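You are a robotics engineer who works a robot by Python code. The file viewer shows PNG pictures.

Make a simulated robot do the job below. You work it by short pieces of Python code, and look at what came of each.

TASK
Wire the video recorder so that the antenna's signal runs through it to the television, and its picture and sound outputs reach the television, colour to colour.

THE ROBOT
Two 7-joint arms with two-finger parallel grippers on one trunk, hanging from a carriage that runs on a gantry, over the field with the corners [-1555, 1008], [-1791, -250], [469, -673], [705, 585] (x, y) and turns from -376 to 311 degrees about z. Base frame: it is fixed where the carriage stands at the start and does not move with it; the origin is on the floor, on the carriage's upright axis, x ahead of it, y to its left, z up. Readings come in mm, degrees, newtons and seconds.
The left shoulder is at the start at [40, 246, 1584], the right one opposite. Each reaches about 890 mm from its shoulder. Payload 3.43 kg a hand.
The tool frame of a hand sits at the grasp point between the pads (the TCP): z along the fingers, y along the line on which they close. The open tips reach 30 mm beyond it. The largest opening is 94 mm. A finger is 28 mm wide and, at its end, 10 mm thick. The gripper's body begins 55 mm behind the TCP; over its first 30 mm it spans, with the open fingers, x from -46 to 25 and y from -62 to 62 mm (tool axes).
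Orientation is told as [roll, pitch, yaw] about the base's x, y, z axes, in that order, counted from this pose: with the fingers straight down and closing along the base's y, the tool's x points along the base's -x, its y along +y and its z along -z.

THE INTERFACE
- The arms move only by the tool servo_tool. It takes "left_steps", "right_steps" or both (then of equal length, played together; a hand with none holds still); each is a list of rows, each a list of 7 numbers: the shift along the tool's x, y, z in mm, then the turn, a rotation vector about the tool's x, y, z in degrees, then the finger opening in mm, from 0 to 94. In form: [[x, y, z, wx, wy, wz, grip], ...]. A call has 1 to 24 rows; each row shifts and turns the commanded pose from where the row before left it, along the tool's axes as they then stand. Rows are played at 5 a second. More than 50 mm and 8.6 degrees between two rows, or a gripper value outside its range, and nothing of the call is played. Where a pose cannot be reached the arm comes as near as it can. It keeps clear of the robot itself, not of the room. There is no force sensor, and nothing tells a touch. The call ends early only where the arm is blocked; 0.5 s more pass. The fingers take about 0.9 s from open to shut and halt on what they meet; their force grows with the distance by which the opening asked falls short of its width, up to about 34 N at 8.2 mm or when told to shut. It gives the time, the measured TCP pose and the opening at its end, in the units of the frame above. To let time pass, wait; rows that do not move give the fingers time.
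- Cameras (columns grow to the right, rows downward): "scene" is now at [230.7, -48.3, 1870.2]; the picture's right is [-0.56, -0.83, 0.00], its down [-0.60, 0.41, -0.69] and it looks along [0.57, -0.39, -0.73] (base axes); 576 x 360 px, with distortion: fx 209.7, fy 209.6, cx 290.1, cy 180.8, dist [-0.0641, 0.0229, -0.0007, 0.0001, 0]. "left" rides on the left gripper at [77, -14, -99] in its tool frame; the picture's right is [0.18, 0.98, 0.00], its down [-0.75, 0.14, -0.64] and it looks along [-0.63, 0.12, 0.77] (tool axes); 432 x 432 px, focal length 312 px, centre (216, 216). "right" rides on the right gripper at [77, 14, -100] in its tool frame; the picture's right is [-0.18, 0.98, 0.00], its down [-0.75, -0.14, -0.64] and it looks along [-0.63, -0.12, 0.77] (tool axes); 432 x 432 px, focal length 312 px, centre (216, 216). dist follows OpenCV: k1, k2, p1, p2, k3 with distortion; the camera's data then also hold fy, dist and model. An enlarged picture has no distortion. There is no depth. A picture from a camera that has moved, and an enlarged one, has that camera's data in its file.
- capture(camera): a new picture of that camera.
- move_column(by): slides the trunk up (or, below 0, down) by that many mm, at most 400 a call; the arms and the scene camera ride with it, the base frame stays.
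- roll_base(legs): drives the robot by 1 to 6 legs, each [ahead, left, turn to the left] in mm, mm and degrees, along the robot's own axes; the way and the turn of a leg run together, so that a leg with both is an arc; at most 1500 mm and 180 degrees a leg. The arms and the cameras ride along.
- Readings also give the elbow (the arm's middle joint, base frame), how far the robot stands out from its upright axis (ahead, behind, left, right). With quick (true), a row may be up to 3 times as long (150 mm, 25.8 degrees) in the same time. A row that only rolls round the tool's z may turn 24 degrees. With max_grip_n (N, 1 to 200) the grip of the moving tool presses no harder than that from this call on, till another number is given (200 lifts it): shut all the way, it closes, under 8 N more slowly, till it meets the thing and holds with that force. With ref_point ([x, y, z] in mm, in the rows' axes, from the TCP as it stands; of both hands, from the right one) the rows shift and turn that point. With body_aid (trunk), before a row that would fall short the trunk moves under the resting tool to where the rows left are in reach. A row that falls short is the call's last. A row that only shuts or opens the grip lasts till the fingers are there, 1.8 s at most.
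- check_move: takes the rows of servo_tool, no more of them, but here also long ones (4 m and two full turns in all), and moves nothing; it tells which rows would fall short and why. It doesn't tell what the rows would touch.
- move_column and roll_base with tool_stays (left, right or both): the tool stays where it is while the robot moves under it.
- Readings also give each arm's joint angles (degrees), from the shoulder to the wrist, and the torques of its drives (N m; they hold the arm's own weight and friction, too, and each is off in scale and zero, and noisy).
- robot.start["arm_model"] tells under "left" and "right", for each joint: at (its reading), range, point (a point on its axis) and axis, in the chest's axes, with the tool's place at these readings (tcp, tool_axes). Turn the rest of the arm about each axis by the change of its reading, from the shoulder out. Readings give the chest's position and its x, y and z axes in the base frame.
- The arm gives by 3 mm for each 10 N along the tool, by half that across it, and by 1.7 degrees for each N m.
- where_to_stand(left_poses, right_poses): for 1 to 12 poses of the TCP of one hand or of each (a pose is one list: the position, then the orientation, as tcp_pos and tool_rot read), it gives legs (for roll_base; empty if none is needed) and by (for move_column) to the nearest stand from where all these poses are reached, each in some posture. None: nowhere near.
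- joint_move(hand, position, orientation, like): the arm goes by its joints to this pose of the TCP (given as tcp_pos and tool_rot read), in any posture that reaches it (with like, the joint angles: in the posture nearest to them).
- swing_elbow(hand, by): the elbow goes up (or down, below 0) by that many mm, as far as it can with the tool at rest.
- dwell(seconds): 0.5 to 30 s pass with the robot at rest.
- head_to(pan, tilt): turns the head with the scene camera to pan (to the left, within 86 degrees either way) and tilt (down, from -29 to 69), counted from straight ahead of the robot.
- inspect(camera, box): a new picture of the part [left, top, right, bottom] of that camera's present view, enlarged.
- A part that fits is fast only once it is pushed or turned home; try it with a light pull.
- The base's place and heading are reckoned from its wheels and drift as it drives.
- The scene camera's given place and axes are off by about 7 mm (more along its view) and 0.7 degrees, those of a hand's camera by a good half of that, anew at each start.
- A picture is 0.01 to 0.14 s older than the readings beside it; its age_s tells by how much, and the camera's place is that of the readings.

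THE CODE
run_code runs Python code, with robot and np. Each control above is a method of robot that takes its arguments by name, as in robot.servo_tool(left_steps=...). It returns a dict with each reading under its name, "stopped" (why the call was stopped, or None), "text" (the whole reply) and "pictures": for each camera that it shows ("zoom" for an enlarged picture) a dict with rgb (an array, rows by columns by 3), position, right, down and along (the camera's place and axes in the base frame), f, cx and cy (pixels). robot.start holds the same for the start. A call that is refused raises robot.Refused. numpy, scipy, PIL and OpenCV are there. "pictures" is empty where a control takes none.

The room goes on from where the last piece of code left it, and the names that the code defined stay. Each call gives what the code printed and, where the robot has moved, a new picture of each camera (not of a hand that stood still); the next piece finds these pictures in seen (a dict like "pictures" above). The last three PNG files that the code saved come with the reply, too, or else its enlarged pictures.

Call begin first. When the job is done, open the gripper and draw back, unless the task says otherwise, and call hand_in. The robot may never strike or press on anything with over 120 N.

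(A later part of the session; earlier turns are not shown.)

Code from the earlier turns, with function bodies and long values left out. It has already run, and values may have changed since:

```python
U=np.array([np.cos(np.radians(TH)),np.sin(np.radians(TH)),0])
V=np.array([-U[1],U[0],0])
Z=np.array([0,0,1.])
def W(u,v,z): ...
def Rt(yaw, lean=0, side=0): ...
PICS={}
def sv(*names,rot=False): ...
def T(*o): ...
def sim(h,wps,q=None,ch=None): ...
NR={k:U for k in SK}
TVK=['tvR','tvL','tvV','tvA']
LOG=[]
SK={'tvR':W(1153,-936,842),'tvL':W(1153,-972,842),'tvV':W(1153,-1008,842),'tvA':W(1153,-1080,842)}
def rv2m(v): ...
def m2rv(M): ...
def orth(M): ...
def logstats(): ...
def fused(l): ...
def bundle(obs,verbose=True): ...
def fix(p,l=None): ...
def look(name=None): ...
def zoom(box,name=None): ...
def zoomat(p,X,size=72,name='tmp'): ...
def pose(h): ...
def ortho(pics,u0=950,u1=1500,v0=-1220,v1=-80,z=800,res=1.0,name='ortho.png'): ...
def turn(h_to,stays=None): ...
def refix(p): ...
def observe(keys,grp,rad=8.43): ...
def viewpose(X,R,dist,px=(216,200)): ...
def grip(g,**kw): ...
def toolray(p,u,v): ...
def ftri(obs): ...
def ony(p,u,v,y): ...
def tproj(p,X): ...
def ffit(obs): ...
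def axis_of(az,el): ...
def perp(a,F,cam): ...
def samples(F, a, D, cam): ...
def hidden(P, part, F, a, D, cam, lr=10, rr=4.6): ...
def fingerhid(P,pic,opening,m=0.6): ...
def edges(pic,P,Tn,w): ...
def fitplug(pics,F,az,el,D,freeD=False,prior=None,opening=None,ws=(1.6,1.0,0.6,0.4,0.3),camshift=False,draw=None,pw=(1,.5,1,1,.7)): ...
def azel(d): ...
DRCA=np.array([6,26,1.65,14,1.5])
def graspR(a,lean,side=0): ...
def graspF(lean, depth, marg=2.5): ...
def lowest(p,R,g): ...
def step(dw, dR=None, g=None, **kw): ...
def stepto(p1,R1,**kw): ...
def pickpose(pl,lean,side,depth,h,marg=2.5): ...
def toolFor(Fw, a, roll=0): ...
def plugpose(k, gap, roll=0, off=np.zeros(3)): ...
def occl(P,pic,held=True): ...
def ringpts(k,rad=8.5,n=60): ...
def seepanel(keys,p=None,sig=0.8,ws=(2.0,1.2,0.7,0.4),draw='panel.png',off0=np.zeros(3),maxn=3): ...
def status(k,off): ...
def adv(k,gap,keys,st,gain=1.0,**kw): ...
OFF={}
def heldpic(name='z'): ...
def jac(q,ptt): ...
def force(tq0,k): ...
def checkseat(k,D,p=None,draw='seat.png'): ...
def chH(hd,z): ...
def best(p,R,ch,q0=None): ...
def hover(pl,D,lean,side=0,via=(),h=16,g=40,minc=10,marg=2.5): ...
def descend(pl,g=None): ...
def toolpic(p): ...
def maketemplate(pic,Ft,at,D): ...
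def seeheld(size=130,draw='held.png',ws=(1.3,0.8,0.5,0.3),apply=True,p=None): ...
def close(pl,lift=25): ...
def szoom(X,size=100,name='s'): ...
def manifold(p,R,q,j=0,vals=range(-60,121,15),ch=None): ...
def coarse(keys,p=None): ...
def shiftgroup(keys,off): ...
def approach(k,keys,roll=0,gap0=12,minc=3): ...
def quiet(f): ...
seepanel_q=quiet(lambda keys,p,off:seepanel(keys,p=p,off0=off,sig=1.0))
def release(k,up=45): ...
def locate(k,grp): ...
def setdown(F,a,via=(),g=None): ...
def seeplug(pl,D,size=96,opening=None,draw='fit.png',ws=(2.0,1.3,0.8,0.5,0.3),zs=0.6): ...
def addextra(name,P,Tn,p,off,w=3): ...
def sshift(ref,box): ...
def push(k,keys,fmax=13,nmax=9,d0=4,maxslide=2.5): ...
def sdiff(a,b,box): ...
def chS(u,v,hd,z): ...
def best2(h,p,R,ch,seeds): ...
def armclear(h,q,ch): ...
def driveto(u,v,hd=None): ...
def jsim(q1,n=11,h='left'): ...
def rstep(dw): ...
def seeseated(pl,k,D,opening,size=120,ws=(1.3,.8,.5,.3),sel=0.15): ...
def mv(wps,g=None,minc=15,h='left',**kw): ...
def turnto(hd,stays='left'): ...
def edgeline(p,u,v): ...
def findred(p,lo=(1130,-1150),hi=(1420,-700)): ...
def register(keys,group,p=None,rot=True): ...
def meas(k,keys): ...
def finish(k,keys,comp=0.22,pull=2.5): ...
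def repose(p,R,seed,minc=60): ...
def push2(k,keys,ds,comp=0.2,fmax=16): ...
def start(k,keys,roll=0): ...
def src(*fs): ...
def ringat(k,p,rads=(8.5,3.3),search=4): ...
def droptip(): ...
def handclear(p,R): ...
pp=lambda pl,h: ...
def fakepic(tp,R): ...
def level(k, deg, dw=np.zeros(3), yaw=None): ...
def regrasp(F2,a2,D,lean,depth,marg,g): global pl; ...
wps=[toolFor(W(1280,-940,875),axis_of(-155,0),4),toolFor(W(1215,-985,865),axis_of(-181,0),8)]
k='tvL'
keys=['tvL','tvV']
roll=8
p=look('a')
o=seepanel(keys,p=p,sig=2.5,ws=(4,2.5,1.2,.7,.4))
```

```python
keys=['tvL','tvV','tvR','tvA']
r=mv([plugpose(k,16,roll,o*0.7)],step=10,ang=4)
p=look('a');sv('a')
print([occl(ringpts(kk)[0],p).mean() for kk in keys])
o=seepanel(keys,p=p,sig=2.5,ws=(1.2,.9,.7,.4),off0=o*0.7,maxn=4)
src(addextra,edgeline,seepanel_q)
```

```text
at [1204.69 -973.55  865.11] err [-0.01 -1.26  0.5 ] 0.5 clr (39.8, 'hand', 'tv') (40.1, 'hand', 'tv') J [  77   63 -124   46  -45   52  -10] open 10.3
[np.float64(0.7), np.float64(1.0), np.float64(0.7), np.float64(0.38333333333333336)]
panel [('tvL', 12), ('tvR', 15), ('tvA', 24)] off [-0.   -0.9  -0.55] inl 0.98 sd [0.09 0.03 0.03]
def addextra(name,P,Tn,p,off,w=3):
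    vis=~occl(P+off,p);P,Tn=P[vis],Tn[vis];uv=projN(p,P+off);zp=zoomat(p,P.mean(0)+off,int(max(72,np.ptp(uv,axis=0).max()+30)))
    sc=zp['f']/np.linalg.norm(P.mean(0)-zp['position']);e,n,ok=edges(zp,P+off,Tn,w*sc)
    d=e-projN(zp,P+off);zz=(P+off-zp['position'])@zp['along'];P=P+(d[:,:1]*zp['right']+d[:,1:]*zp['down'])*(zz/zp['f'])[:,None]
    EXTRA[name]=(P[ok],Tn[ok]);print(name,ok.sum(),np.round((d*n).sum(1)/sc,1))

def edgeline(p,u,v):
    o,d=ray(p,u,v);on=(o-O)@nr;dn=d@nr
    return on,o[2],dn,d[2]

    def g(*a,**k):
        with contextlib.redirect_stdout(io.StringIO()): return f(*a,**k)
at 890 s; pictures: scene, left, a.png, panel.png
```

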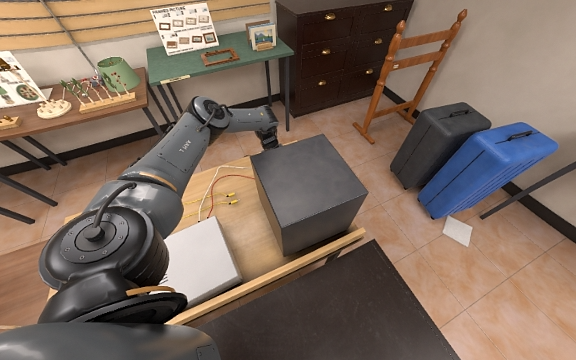

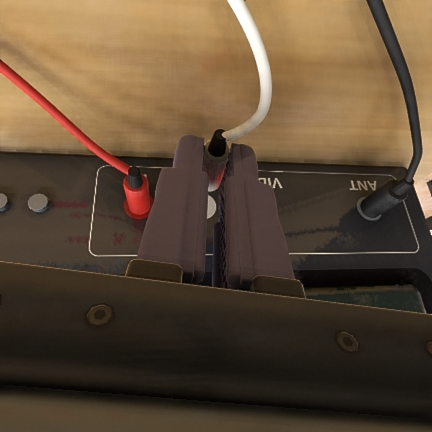

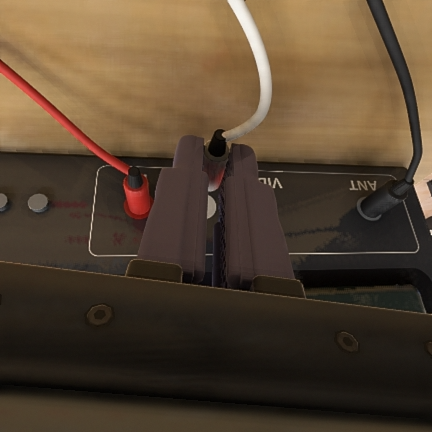

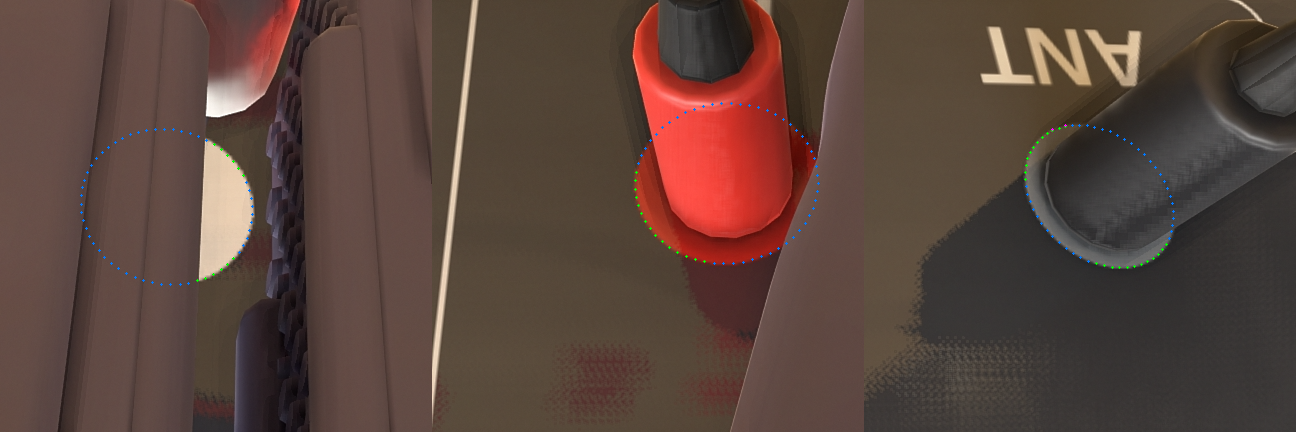

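```python
for kk in TVK: SK[kk]=SK[kk]+o;OFF[kk]=np.zeros(3)
keys=['tvL','tvR','tvA']
droptip()
ok=start(k,keys,roll);print(ok)
if ok: ok=push2(k,keys,[4,4,4,4],fmax=10)
print(ok)
```

```text
at [1199.58 -972.14  863.07] err [ 0.47  0.68 -0.86] 0.3 clr (34.2, 'hand', 'tv') (35.3, 'hand', 'tv') J [  77   64 -124   48  -45   50   -9] open 10.2
panel [('tvL', 13), ('tvR', 20), ('tvA', 36)] off [-0.49  0.79 -0.42] inl 0.99 sd [0.06 0.02 0.03]
  tip gap/side/up [12.38 -0.28 -0.37] axis side/up deg -0.2 -0.1
step [-7.32  0.45  0.31] [-0.13  0.11 -0.15]
panel [('tvL', 5), ('tvR', 20), ('tvA', 37)] off [ 0.04 -0.2   0.4 ] inl 0.87 sd [0.07 0.03 0.04]
  tip gap/side/up [ 4.45  0.77 -0.23] axis side/up deg -0.1 -0.0
panel [('tvL', 5), ('tvR', 21), ('tvA', 37)] off [ 0.15 -0.   -0.13] inl 0.98 sd [0.06 0.03 0.03]
  tip gap/side/up [ 2.15 -0.03 -0.31] axis side/up deg -0.2 -0.1
  tq [13.94, 4.36, 6.18, -3.43, 0.21, 0.59, -0.01] open 10.2
  held shift [ 0.04  0.55  0.13 -0.07  0.23] tip [-25.13   0.51  43.1 ] n 40 inl 0.95 open 10.2
cmd 2.1 tip [ 2.2  -0.02 -0.32] tilt [-0.1 -0.1] F [ 0.5 -0.3 -1. ] slip [ 0.02  0.55  0.14 -0.12  0.23] off [ 0.14  0.14 -0.24]
True
cmd -1.8 tip [-1.58 -0.35  0.49] tilt [-0.2  0.5] F [-0.6 -0.   0.6] slip [ 0.04  0.56  0.13 -0.03  0.34] off [ 0.41 -0.11 -0.16]
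cmd -5.8 tip [-4.1  -0.01  0.02] tilt [-0.1 -0.2] F [ 3.3 -0.   0.4] slip [0.   0.54 0.17 0.32 0.12] off [-0.36  0.52  0.46]
cmd -9.8 tip [-7.64 -0.11 -0.  ] tilt [ 0.1 -0.3] F [ 2.9  0.6 -0.4] slip [0.   0.54 0.23 1.1  0.1 ] off [ 0.37  0.65 -0.21]
cmd -13.8 tip [-9.01 -0.05  0.01] tilt [-0.1  0.1] F [7.2 0.8 0.8] slip [ 0.02  0.53  0.18  1.09 -0.03] off [0.19 0.13 0.38]
False
at 898 s; pictures: scene, left, panel.png, held.png
```

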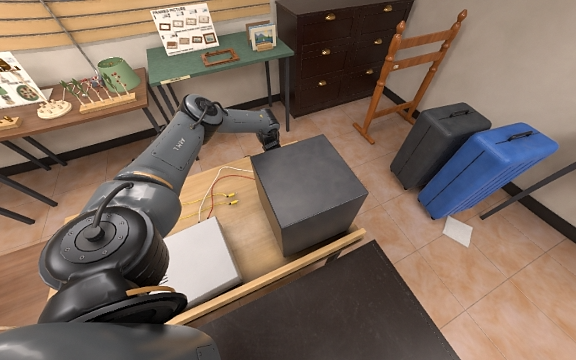

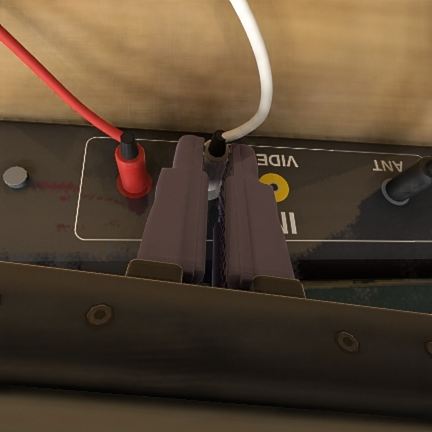

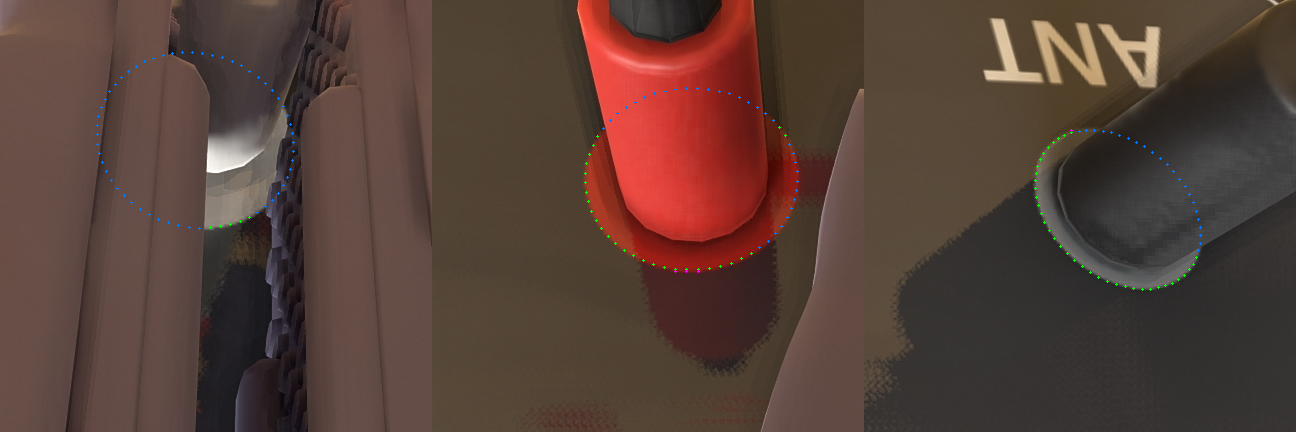

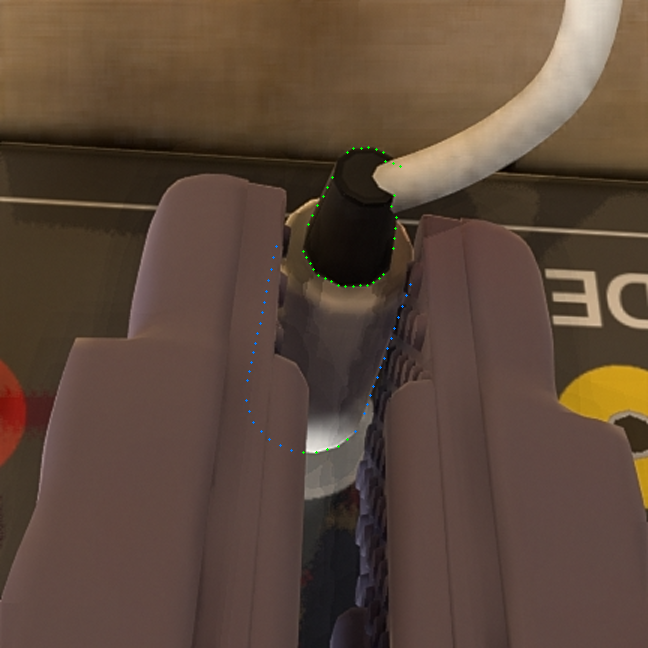

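```python
ok=push2(k,keys,[3,3,3,2.5,2.5,2.5],fmax=15);print(ok)
if ok:
    fin=finish(k,keys);print('holds',fin)
```

```text
cmd -16.8 tip [-9.87 -0.07 -0.05] tilt [-0.3  0.2] F [9.  2.4 2.5] slip [ 0.01  0.54  0.24  1.28 -0.04] off [-0.05  0.37 -0.23]
cmd -19.8 tip [-14.25  -0.17  -0.06] tilt [-0.2  0.4] F [8.5 0.3 0.5] slip [-0.05  0.52  0.42  1.9   0.03] off [-0.42  0.75  0.09]
cmd -22.8 tip [-14.31  -0.17  -0.14] tilt [-0.4 -0.2] F [11.9  1.4  2. ] slip [0.04 0.52 0.41 2.61 0.02] off [-0.23  0.45 -0.04]
home
True
cmd -14.7 tip [-14.32  -0.13  -0.17] tilt [ 0.1 -0.2] F [ 0.6 -0.3 -2.3] slip [0.01 0.52 0.42 2.2  0.04] off [0.26 0.74 0.28]
cmd -12.3 tip [-14.26  -0.13  -0.18] tilt [ 0.2 -0.3] F [-2.3 -1.9 -2.3] slip [0.02 0.57 0.41 2.12 0.06] off [0.12 0.52 0.27]
holds True
at 903 s; pictures: scene, left, panel.png, held.png
```

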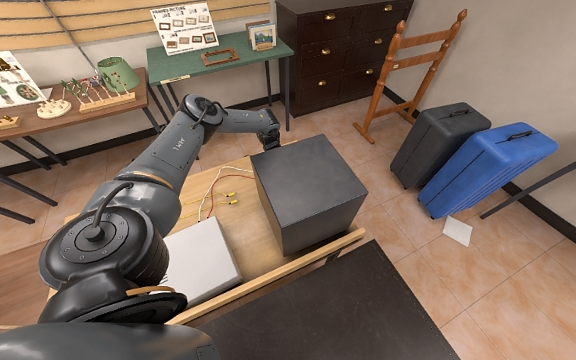

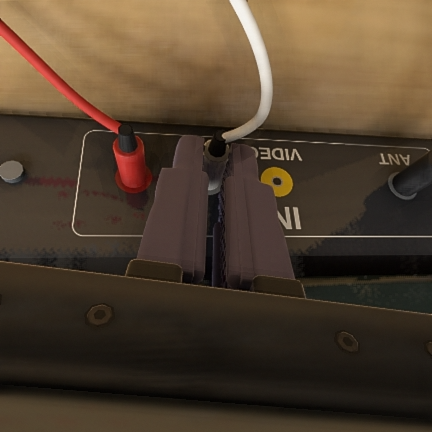

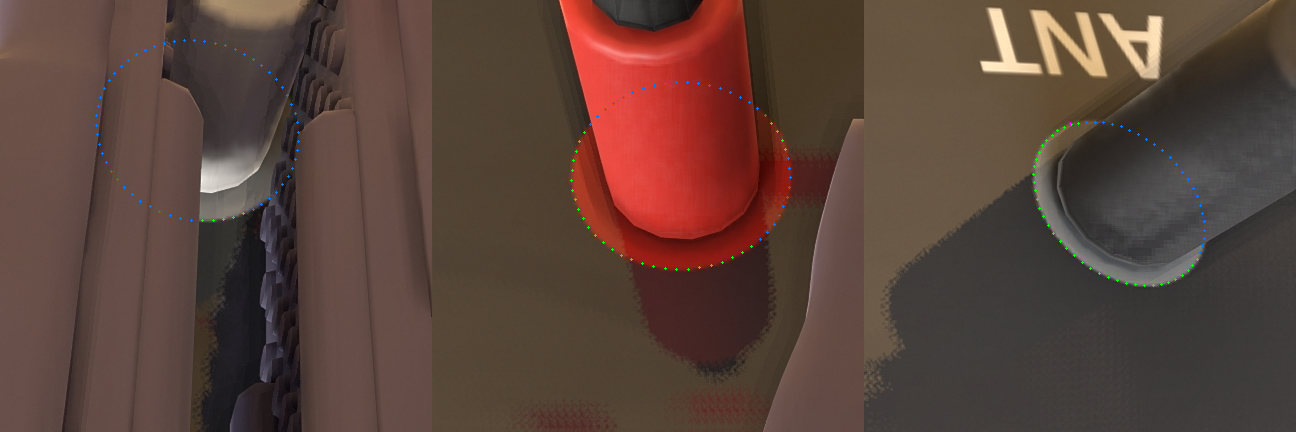

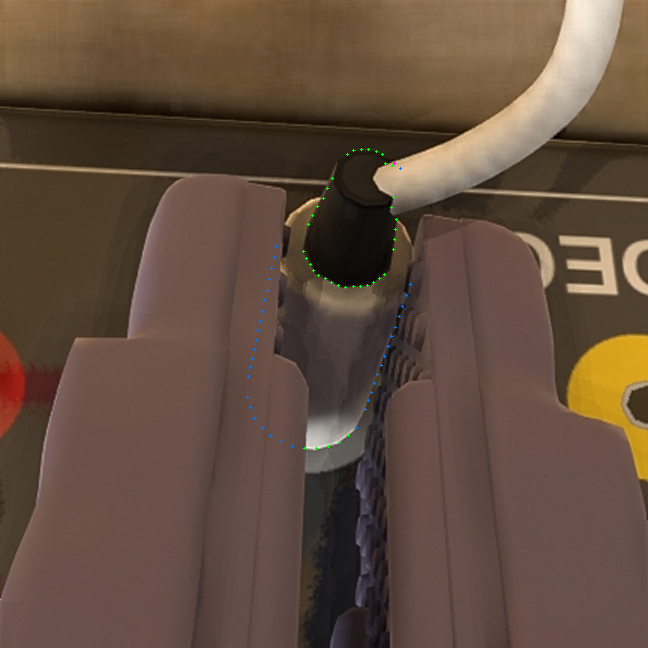

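```python
release(k,up=35)
p,R=pose('left')
r=mv([(p+20*U+10*Z,R)],step=20,g=60)
p=look('a');zoomat(p,SK['tvL']+15*NR[k]-10*V,150,'z');sv('z')
r=mv([(W(1290,-880,980),Rt(-178,20))],step=25,g=94);look('t0')
turn(-72)
r=mv([(W(1290,-700,1030),Rt(-178,20))],step=30);look('t1')
r=mv([(W(1290,-490,1030),Rt(-178,20))],step=35);look('t2')
ortho([PICS['t0'],PICS['t1'],PICS['t2']],1040,1440,-1100,-280,z=805,res=0.65)
```

```text
at [1218.66 -968.63  908.85] err [-0.6  -1.2  -0.68] 0.1 clr (56.6, 'hand', 'tv') (56.8, 'hand', 'tv') J [  84   64 -128   45  -53   56  -16] open 60.5
at [1289.57 -878.1   979.63] err [-0.43  1.9  -0.37] 0.2 clr (63.1, 'hand', 'tv') (62.9, 'hand', 'tv') J [ 105   91 -119   88  -73  -20   -4] open 94.2
None [458.1, -667.8, -82.6] [1345.44 -680.5   980.49] [104.6, 90.9, -119.3, 87.5, -73.1, -19.5, -4.7] []
at [1290.77 -701.21 1031.45] err [ 0.77 -1.21  1.45] 0.1 clr (131.6, 'hand', 'tv') (131.9, 'hand', 'tv') J [ 108   96 -111  103  -83  -22  -10] open 94.2
at [1288.34 -491.1  1027.7 ] err [-1.66 -1.1  -2.3 ] 0.2 clr (54.3, 'upper', 'rod') (105.5, 'upper', 'rod') J [ 78 129 -94 113 -64 -15 -33] open 94.2
at 915 s; pictures: scene, right, left, z.png, ortho.png
```

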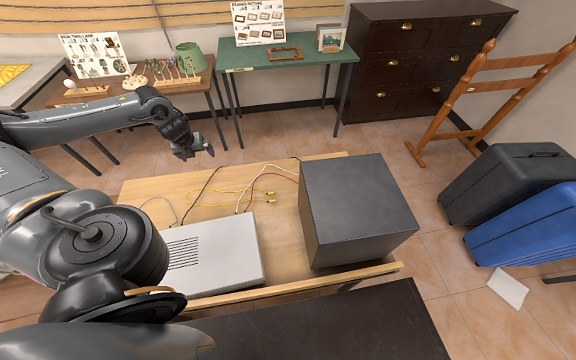

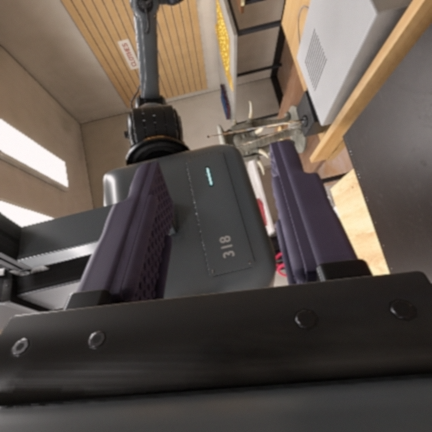

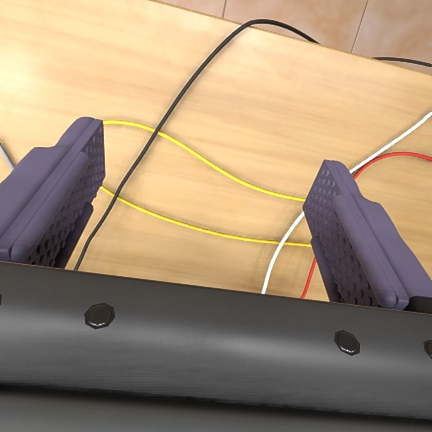

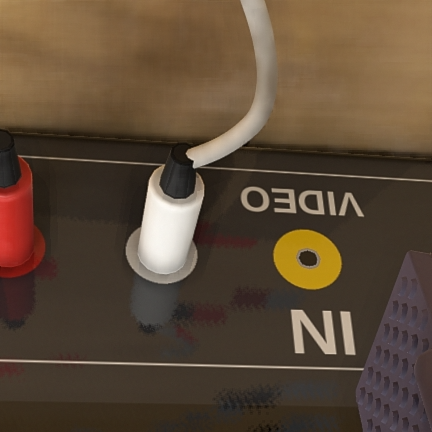

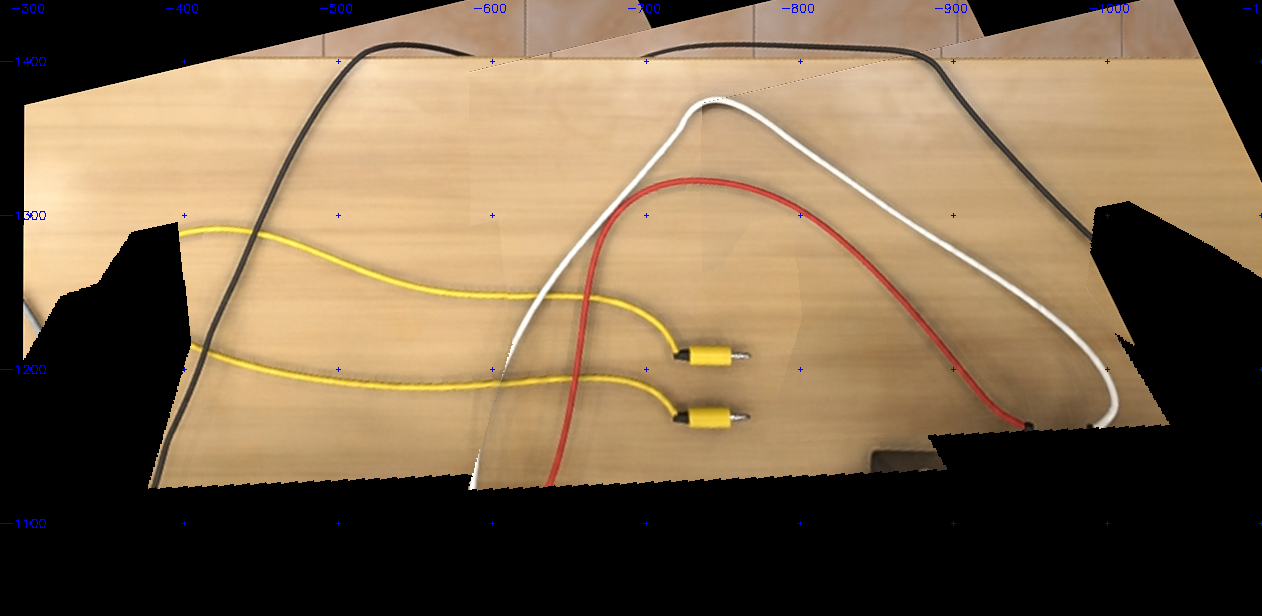

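```python
pl=dict(F=W(1209,-756,806.4),a=axis_of(-90,0))
pa,Ra=pickpose(pl,26,0,5.4,130,2.0)
pl=hover(pl,DRCA,26,side=0,via=[(pa+30*U+40*V,Ra)],g=32,marg=2.0,h=18)
if pl and pl['inl']>0.7:
    pl=descend(pl,g=20)
    p,R=fused(LOG[-1]);print('lowest',lowest(p,R,20))
```

```text
clearance at grasp ((53.2, 'hand', 'vcr'), np.float64(0.0), array([  90.81,   91.56, -140.8 ,   96.66,  -15.17,    2.05,   73.93]))
at [1208.23 -725.74  853.03] err [-0.77  2.53  0.93] 0.5 clr (54.5, 'hand', 'vcr') (53.3, 'hand', 'vcr') J [  82   95 -127  100  -21    2   72] open 32.0
plug [1211.33 -753.94  806.11] az -90.5 el -0.1 n 52 inl 1.00 tool [-5.24  3.48 55.19] [-0.9  -0.    0.44]
step [  3.73  -0.99 -15.41] [ 0.18 -0.33 -0.15]
plug [1210.68 -753.54  806.43] az -90.4 el -0.1 n 48 inl 1.00 tool [-11.33   0.49  41.08] [-0.9  -0.    0.44]
step [ 0.7  -0.37 -4.33] [-0.1   0.36 -0.07]
plug [1209.69 -753.74  806.27] az -90.4 el -0.1 n 48 inl 0.96 tool [-11.34  -0.97  36.22] [-0.9  -0.    0.44]
step [-1.07  1.81 -0.01] [-0.32 -0.19 -0.02]
plug [1209.45 -754.04  806.36] az -90.4 el -0.1 n 47 inl 0.94 tool [-12.92  -0.95  36.96] [-0.9  -0.    0.45]
want (array([-12.78,   0.  ,  37.06]), array([-0.9 ,  0.  ,  0.44]))
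lowest 0.2086658735383935
at 925 s; pictures: scene, left, fit.png
```

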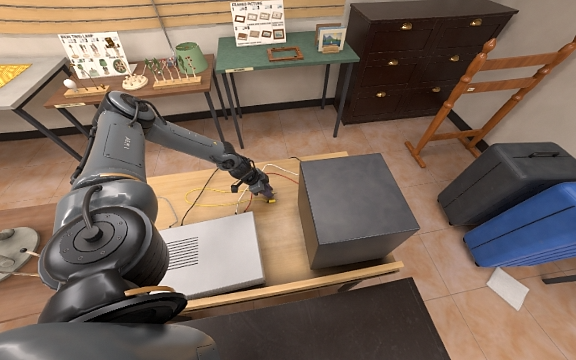

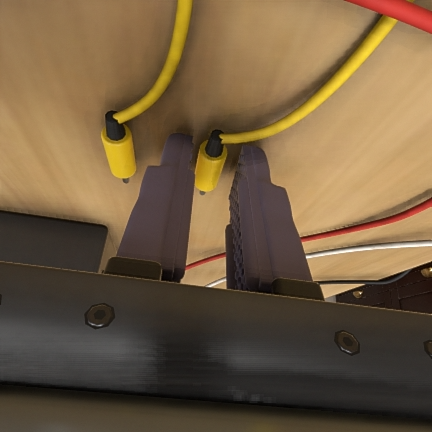

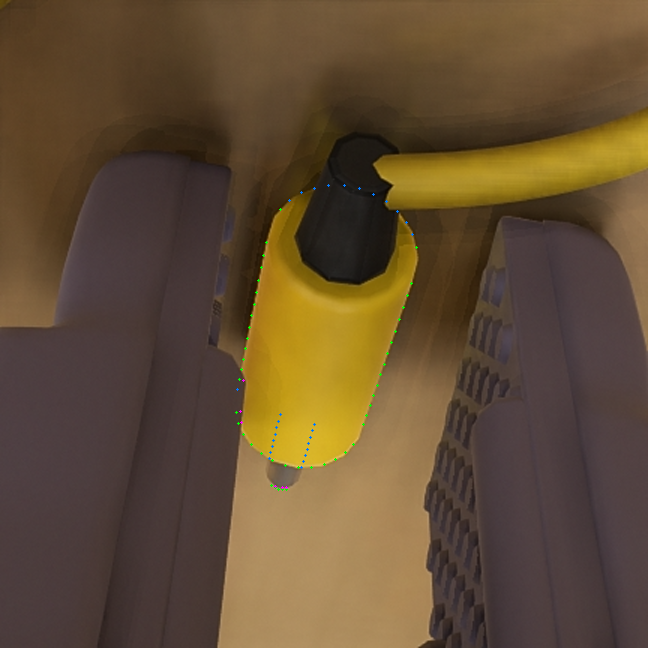

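```python
close(pl,lift=15)
r=mv([toolFor(W(1235,-800,845),axis_of(-92,0)),toolFor(W(1275,-880,865),axis_of(-105,0))],step=12,ang=4)
szoom(W(1230,-650,800),130,'s')
```

```text
opening 10.6
  held shift [-0.33  1.37 -0.02  0.27  0.37] tip [-25.72   0.61  43.31] n 40 inl 1.00 open 10.6
  held shift [-0.31  1.35 -0.08  0.22  0.27] tip [-25.7    0.54  43.23] n 40 inl 0.85 open 10.6
at [1281.49 -853.43  891.46] err [-0.5  -0.93 -0.63] 0.4 clr (66.2, 'hand', 'tv') (73.4, 'hand', 'tv') J [  82   74 -118   71  -31   23   63] open 10.6
at 931 s; pictures: scene, left, held.png, s.png
```

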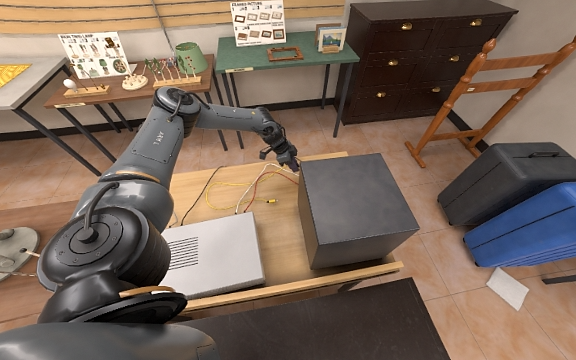

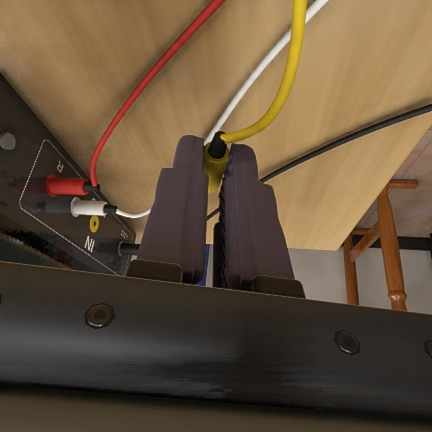

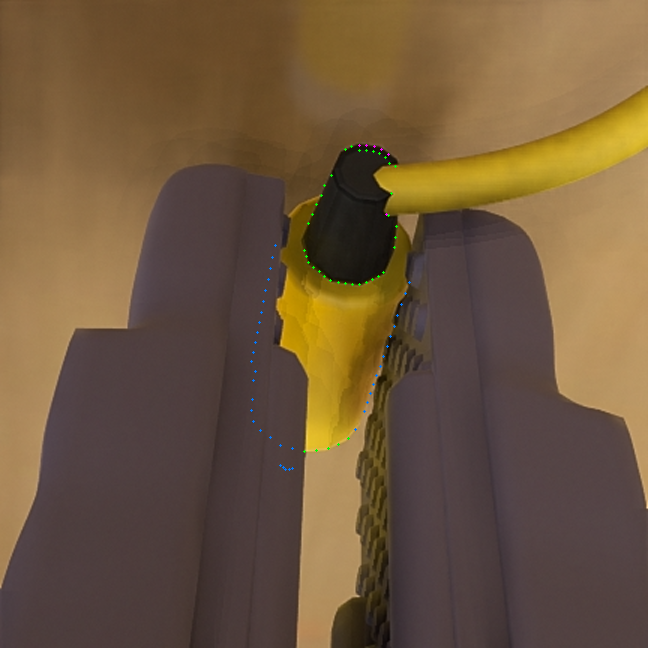

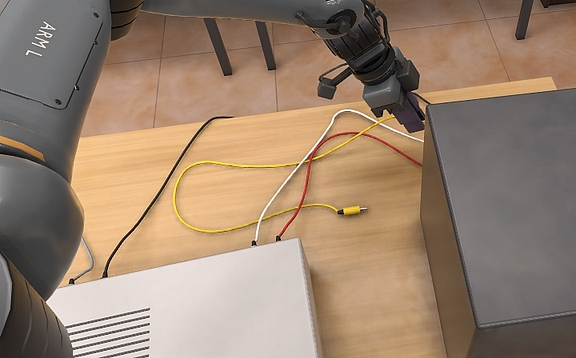

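```python
r=mv([toolFor(W(1290,-930,865),axis_of(-125,0))],step=12,ang=4)
turnto(-90)
k='tvV'
wps=[toolFor(W(1275,-990,870),axis_of(-155,0),3),toolFor(W(1225,-1020,865),axis_of(-181,0),6)]
for roll in (0,6,12):
    print(roll,sim('left',wps+[plugpose(k,40,roll)]),sim('left',wps+[plugpose(k,40,roll),plugpose(k,-14,roll)]))
r=mv(wps,step=12,ang=4)
p=look('a');seeheld(p=p)
szoom(W(1230,-700,800),130,'s')
```

```text
at [1305.66 -905.44  892.39] err [-0.32  1.11  0.3 ] 0.3 clr (107.2, 'hand', 'tv') (106.5, 'hand', 'tv') J [  80   56 -125   42  -32   47   46] open 10.6
None [460.6, -668.6, -100.3] [1306.81 -904.22  892.02] [74.0, 86.6, -118.9, 57.9, -29.6, 41.9, 44.5] []
0 ((35.0, 'fore', 'tv'), np.float64(0.0), array([  67.35,   50.14, -144.83,   19.15,  -10.49,   78.34,   24.66])) ((8.9, 'hand', 'tv'), np.float64(0.0), array([  83.56,   56.  , -146.  ,   45.79,  -28.26,   60.73,   13.33]))
6 ((53.1, 'fore', 'tv'), np.float64(0.0), array([  73.96,   56.41, -144.13,   32.18,  -11.18,   68.98,   19.87])) ((9.2, 'hand', 'tv'), np.float64(0.0), array([  86.46,   61.21, -146.  ,   52.88,  -22.23,   54.98,   14.04]))
12 ((61.7, 'fore', 'tv'), np.float64(0.0), array([  76.25,   61.35, -142.28,   39.54,   -8.07,   62.99,   17.88])) ((9.5, 'hand', 'tv'), np.float64(0.0), array([  87.99,   65.63, -146.  ,   58.03,  -16.3 ,   50.52,   13.9 ]))
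at [ 1252.19 -1017.21   892.15] err [-1.23  0.09  0.24] 0.2 clr (63.7, 'fore', 'tv') (65.1, 'fore', 'tv') J [  70   54 -141   20  -16   78   16] open 10.6
  held shift [-0.21  1.34 -0.16  0.06  0.54] tip [-25.65   0.68  43.06] n 40 inl 0.85 open 10.6
at 940 s; pictures: scene, right, left, held.png, s.png
```

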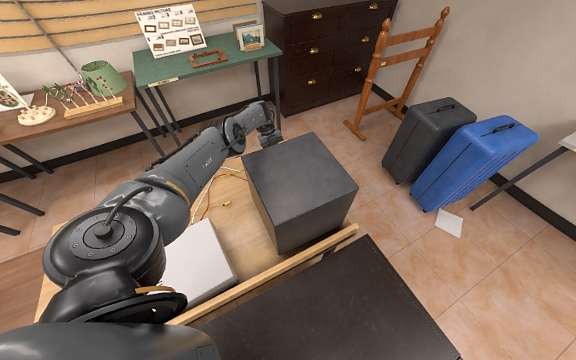

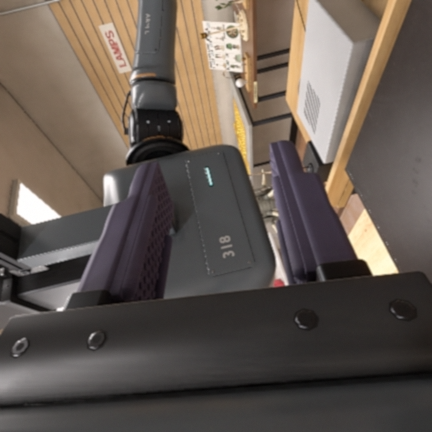

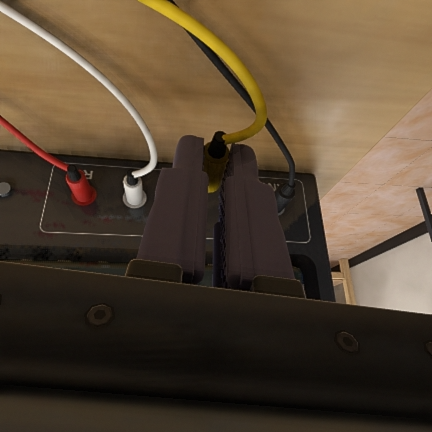

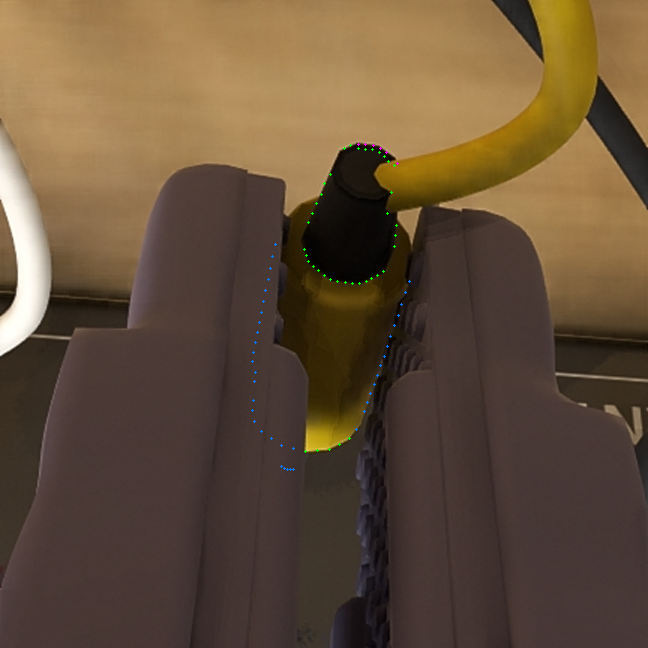

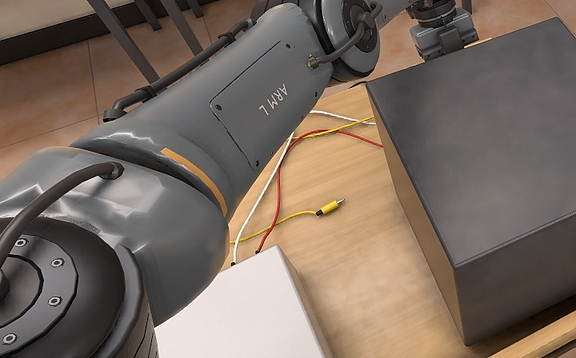

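```python
turnto(-97)
roll=8;keys=['tvV','tvL','tvR','tvA']
print(sim('left',[plugpose(k,18,roll)]),sim('left',[plugpose(k,18,roll),plugpose(k,-14,roll)]))
r=mv([plugpose(k,35,roll,10*Z),plugpose(k,18,roll)],step=10,ang=4)
p=look('a');sv('a')
print([occl(ringpts(kk)[0],p).mean() for kk in keys])
o=seepanel(keys,p=p,sig=2.5,ws=(2,1.3,.9,.7,.4),maxn=4)
```

```text
None [458.8, -669.0, -107.7] [ 1253.32 -1017.53   891.88] [72.7, 66.2, -139.9, 30.3, -21.1, 72.6, 9.7] []
((40.7, 'hand', 'tv'), np.float64(0.0), array([  79.95,   72.17, -139.23,   49.13,  -24.57,   57.37,    6.34])) ((8.7, 'hand', 'tv'), np.float64(0.0), array([  85.68,   75.19, -139.47,   58.56,  -29.25,   49.95,    4.92]))
at [ 1205.47 -1008.34   863.92] err [0.48 0.83 0.59] 0.3 clr (40.7, 'hand', 'tv') (41.6, 'hand', 'tv') J [  77   73 -131   48  -35   56   -2] open 10.6
[np.float64(0.75), np.float64(0.7333333333333333), np.float64(0.3), np.float64(0.36666666666666664)]
panel [('tvV', 14), ('tvL', 18), ('tvR', 41), ('tvA', 37)] off [-0.25  0.84  0.08] inl 0.95 sd [0.06 0.02 0.03]
at 944 s; pictures: scene, right, left, a.png, panel.png
```

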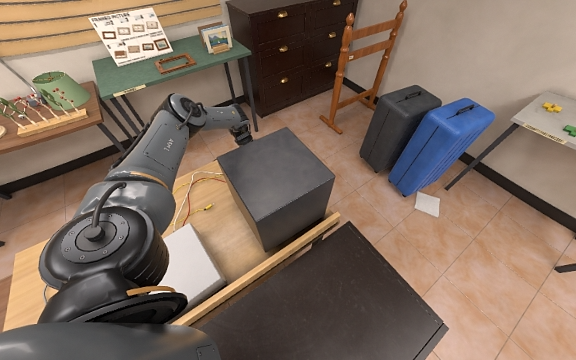

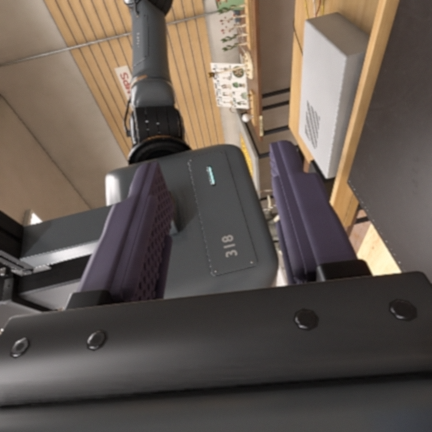

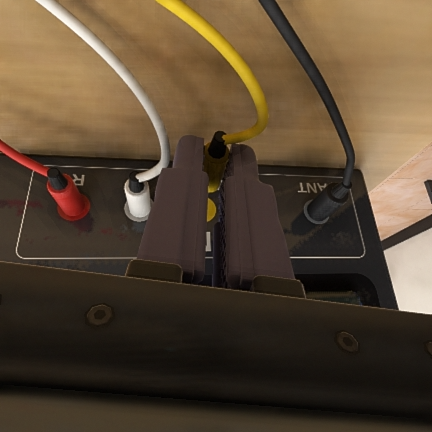

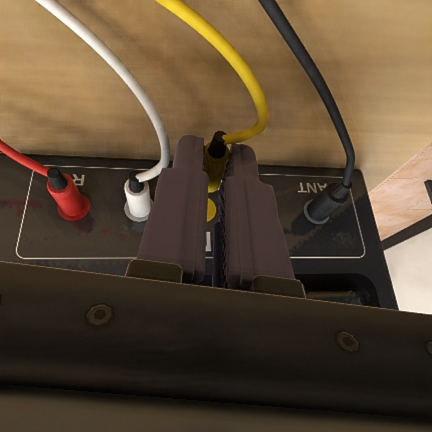

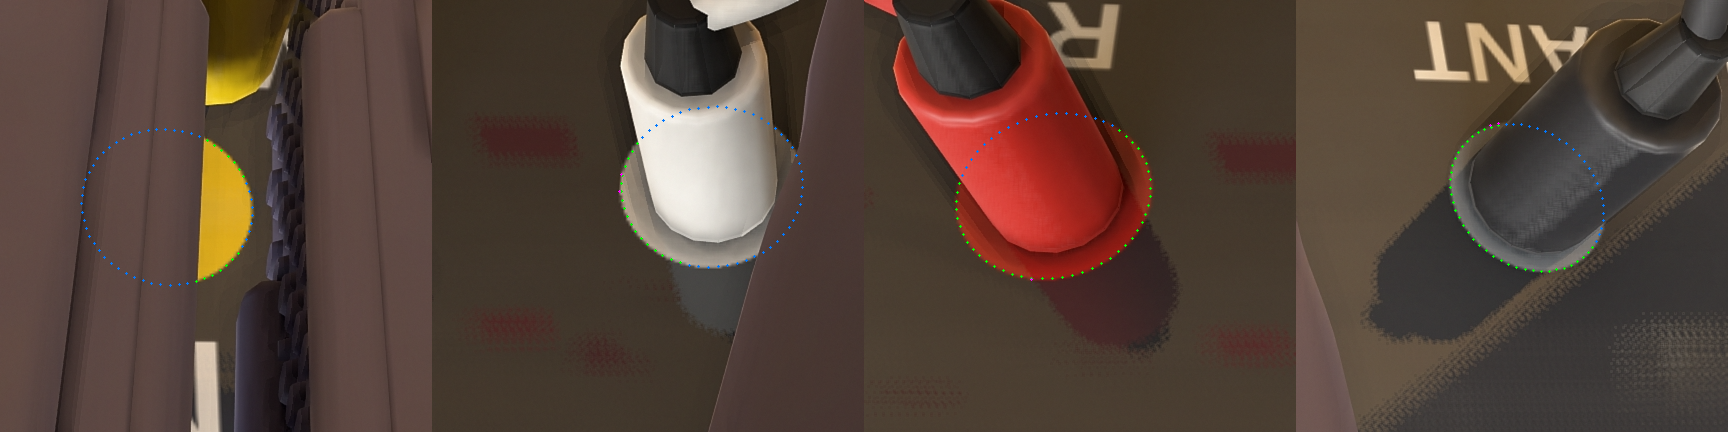

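```python
for kk in TVK: SK[kk]=SK[kk]+o;OFF[kk]=np.zeros(3)
keys=['tvV','tvR','tvA']
droptip()
ok=start(k,keys,roll);print(ok)
if ok: ok=push2(k,keys,[4,4,4,4],fmax=10)
print(ok)
```

```text
at [ 1199.47 -1008.44   863.72] err [ 0.73 -0.27  0.3 ] 0.2 clr (34.5, 'hand', 'tv') (35.1, 'hand', 'tv') J [  76   73 -130   50  -34   54   -1] open 10.6
panel [('tvV', 12), ('tvR', 42), ('tvA', 37)] off [ 0.19 -0.65  0.04] inl 1.00 sd [0.05 0.02 0.03]
  tip gap/side/up [12.88  0.62 -0.13] axis side/up deg 0.1 -0.1
step [-7.84 -0.35  0.04] [0.08 0.11 0.11]
panel [('tvV', 6), ('tvR', 42), ('tvA', 37)] off [ 0.15 -0.18  0.35] inl 0.98 sd [0.05 0.02 0.03]
  tip gap/side/up [ 4.95 -0.4  -0.38] axis side/up deg 0.1 -0.2
panel [('tvV', 5), ('tvR', 41), ('tvA', 37)] off [-0.09  0.11  0.3 ] inl 1.00 sd [0.05 0.02 0.03]
  tip gap/side/up [ 1.26  0.04 -0.53] axis side/up deg 0.2 -0.2
  tq [10.7, 5.16, 5.9, -4.07, 0.36, 0.55, 0.06] open 10.6
  held shift [-0.22  1.36 -0.07  0.13  0.52] tip [-25.64   0.69  43.19] n 40 inl 0.85 open 10.6
cmd 1.3 tip [ 1.21  0.07 -0.7 ] tilt [ 0.2 -0.3] F [-0.   0.4 -0.2] slip [-0.23  1.36 -0.06  0.14  0.53] off [-0.11  0.12  0.33]
True
cmd -2.8 tip [-2.36 -0.14 -0.55] tilt [-0.2  0.3] F [0.1 0.5 0.3] slip [-0.25  1.35 -0.04  0.1   0.5 ] off [-0.05 -0.36 -0.59]
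cmd -6.8 tip [-4.39 -0.02 -0.31] tilt [-0.1  0.3] F [2.9 0.3 0.1] slip [-0.26  1.35 -0.05 -0.21  0.4 ] off [-0.05 -0.45  0.16]
cmd -10.8 tip [-7.72  0.15 -0.16] tilt [0.  0.8] F [3.4 0.  0. ] slip [-0.23  1.32 -0.13 -0.32  0.18] off [ 0.05 -0.27  0.2 ]
cmd -14.8 tip [-9.49  0.   -0.33] tilt [-0.2 -1. ] F [6.8 0.9 0.1] slip [-0.23  1.35  0.    1.85  0.19] off [ 0.32 -0.17  0.49]
False
at 952 s; pictures: scene, left, panel.png, held.png
```

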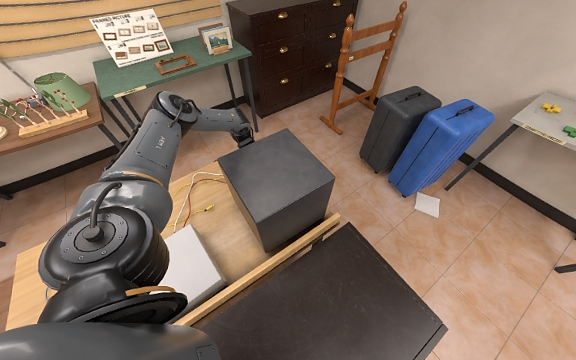

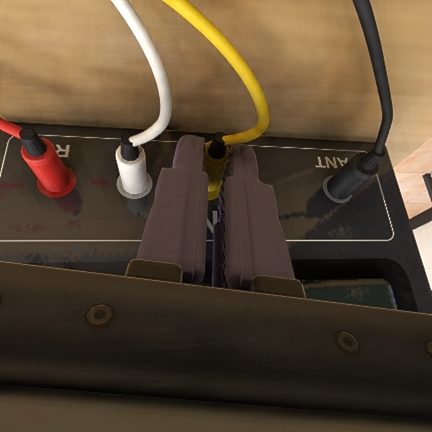

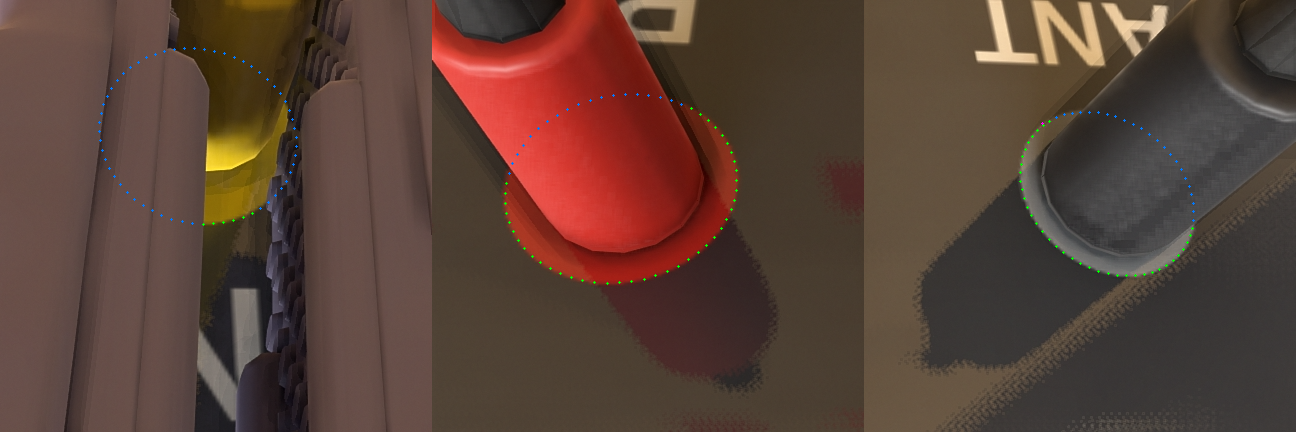

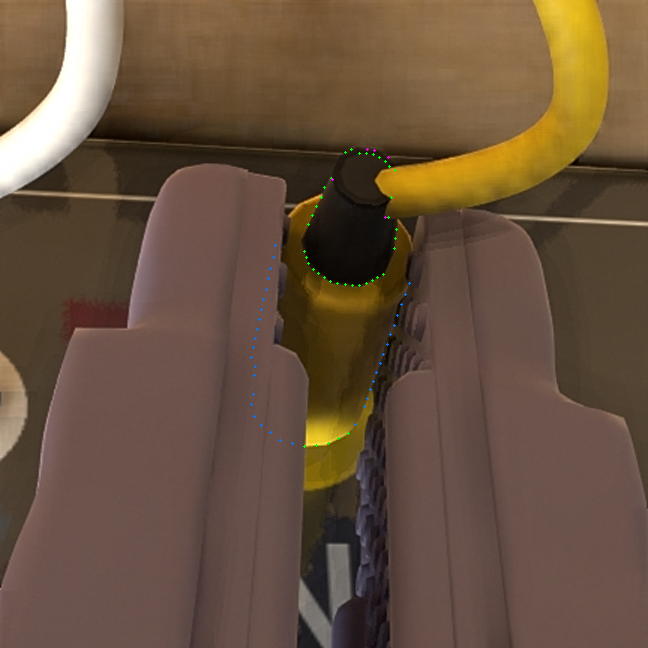

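```python
ok=push2(k,keys,[3,3,3,2.5,2.5,2.5],fmax=15);print(ok)
if ok:
    fin=finish(k,keys);print('holds',fin)
```

```text
cmd -17.8 tip [-10.23  -0.    -0.32] tilt [-0.5 -0.2] F [8.9 0.8 0.6] slip [-0.22  1.34  0.02  2.02  0.19] off [ 0.24 -0.43  0.29]
cmd -20.8 tip [-13.82  -0.1   -0.35] tilt [-0.4  0.2] F [8.  0.8 0.4] slip [-0.27  1.37  0.13  2.18  0.28] off [-0.43 -0.48  0.38]
cmd -23.8 tip [-14.78  -0.12  -0.33] tilt [-0.5  0.5] F [10.5  1.3  0.4] slip [-0.24  1.37  0.11  2.28  0.29] off [ 0.02  0.07 -0.17]
cmd -26.3 tip [-14.8   -0.19  -0.36] tilt [-0.7 -0. ] F [14.2  0.4 -1.5] slip [-0.22  1.37  0.11  2.48  0.32] off [ 0.22 -0.17 -0.19]
home
True
cmd -16.6 tip [-14.83  -0.1   -0.48] tilt [-0.  -0.3] F [ 2.   0.4 -1.4] slip [-0.18  1.38  0.08  2.11  0.4 ] off [ 0.34 -0.32  0.47]
cmd -13.2 tip [-14.78  -0.03  -0.4 ] tilt [ 0.3 -0.1] F [-2.6 -0.2 -2.8] slip [-0.22  1.37  0.07  1.74  0.3 ] off [-0.02 -0.42  0.08]
holds True
at 959 s; pictures: scene, left, panel.png, held.png
```

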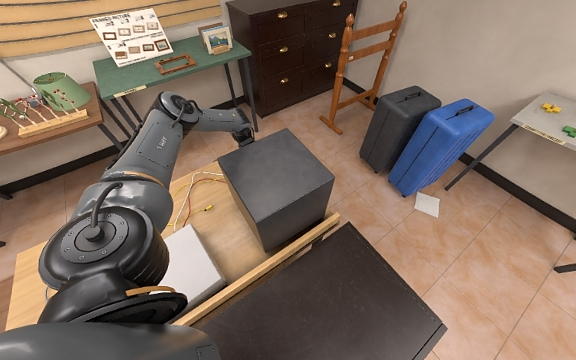

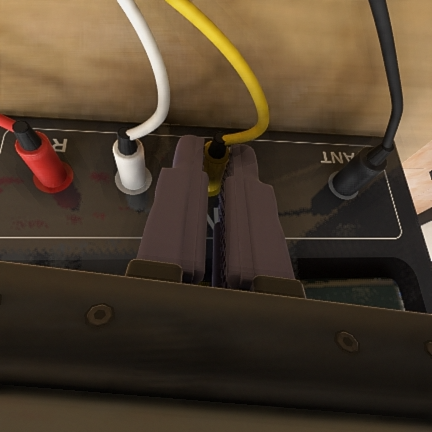

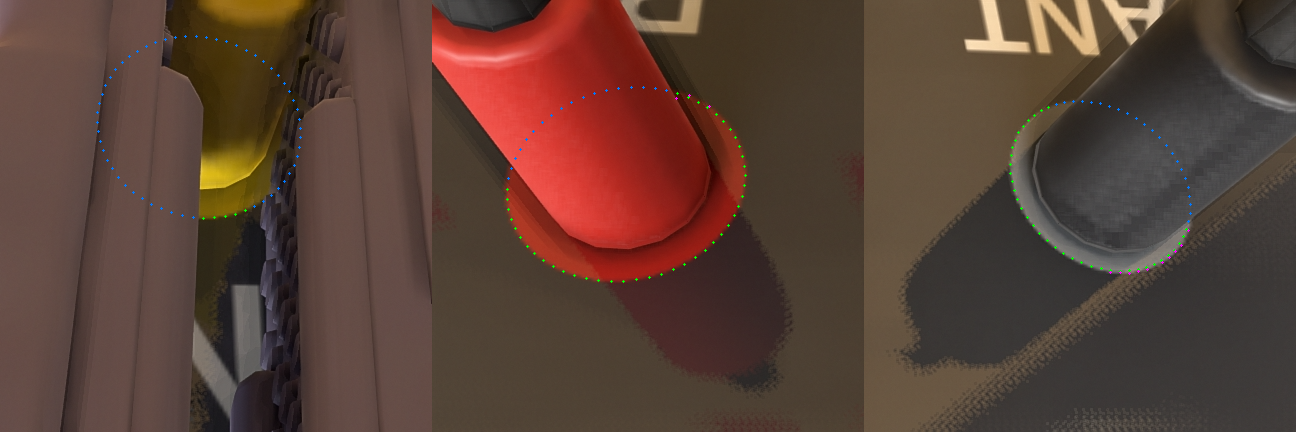

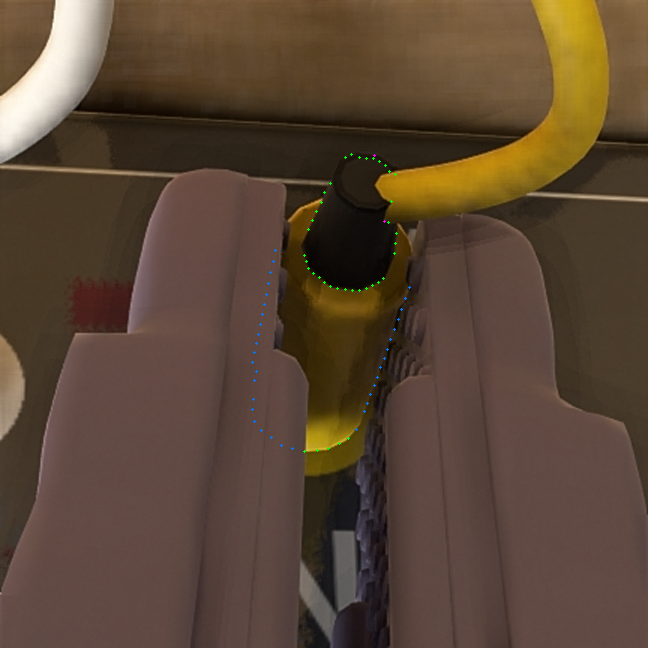

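```python
release(k,up=35)
p,R=pose('left')
r=mv([(p+15*U+25*Z,R)],step=20,g=94)
p=look('a');zoomat(p,SK['tvV']+15*NR[k],250,'z');sv('z')
r=mv([(W(1290,-900,980),Rt(-178,20))],step=25);look('t0')
turn(-72)
r=mv([(W(1290,-700,1030),Rt(-178,20))],step=30);look('t1')
ortho([PICS['t0'],PICS['t1']],1040,1440,-1100,-400,z=805,res=0.6)
szoom(W(1230,-650,800),120,'s')
```

```text
at [ 1212.75 -1004.39   925.35] err [0.44 0.23 0.24] 0.3 clr (50.0, 'hand', 'tv') (51.3, 'hand', 'tv') J [  85   76 -128   47  -55   56  -17] open 94.0
at [1289.29 -901.06  980.03] err [-0.71 -1.06  0.03] 0.4 clr (56.4, 'hand', 'tv') (62.4, 'hand', 'tv') J [  97  104 -110   88  -73  -22   -8] open 94.0
None [459.9, -671.2, -82.6] [1361.67 -567.54  979.51] [97.3, 104.6, -110.5, 88.3, -73.1, -21.3, -7.8] []
at [1290.78 -699.25 1030.6 ] err [0.78 0.75 0.6 ] 0.3 clr (131.6, 'hand', 'tv') (132.8, 'hand', 'tv') J [  97   96 -102  103  -81  -22  -10] open 94.0
at 969 s; pictures: scene, right, left, z.png, ortho.png, s.png
```

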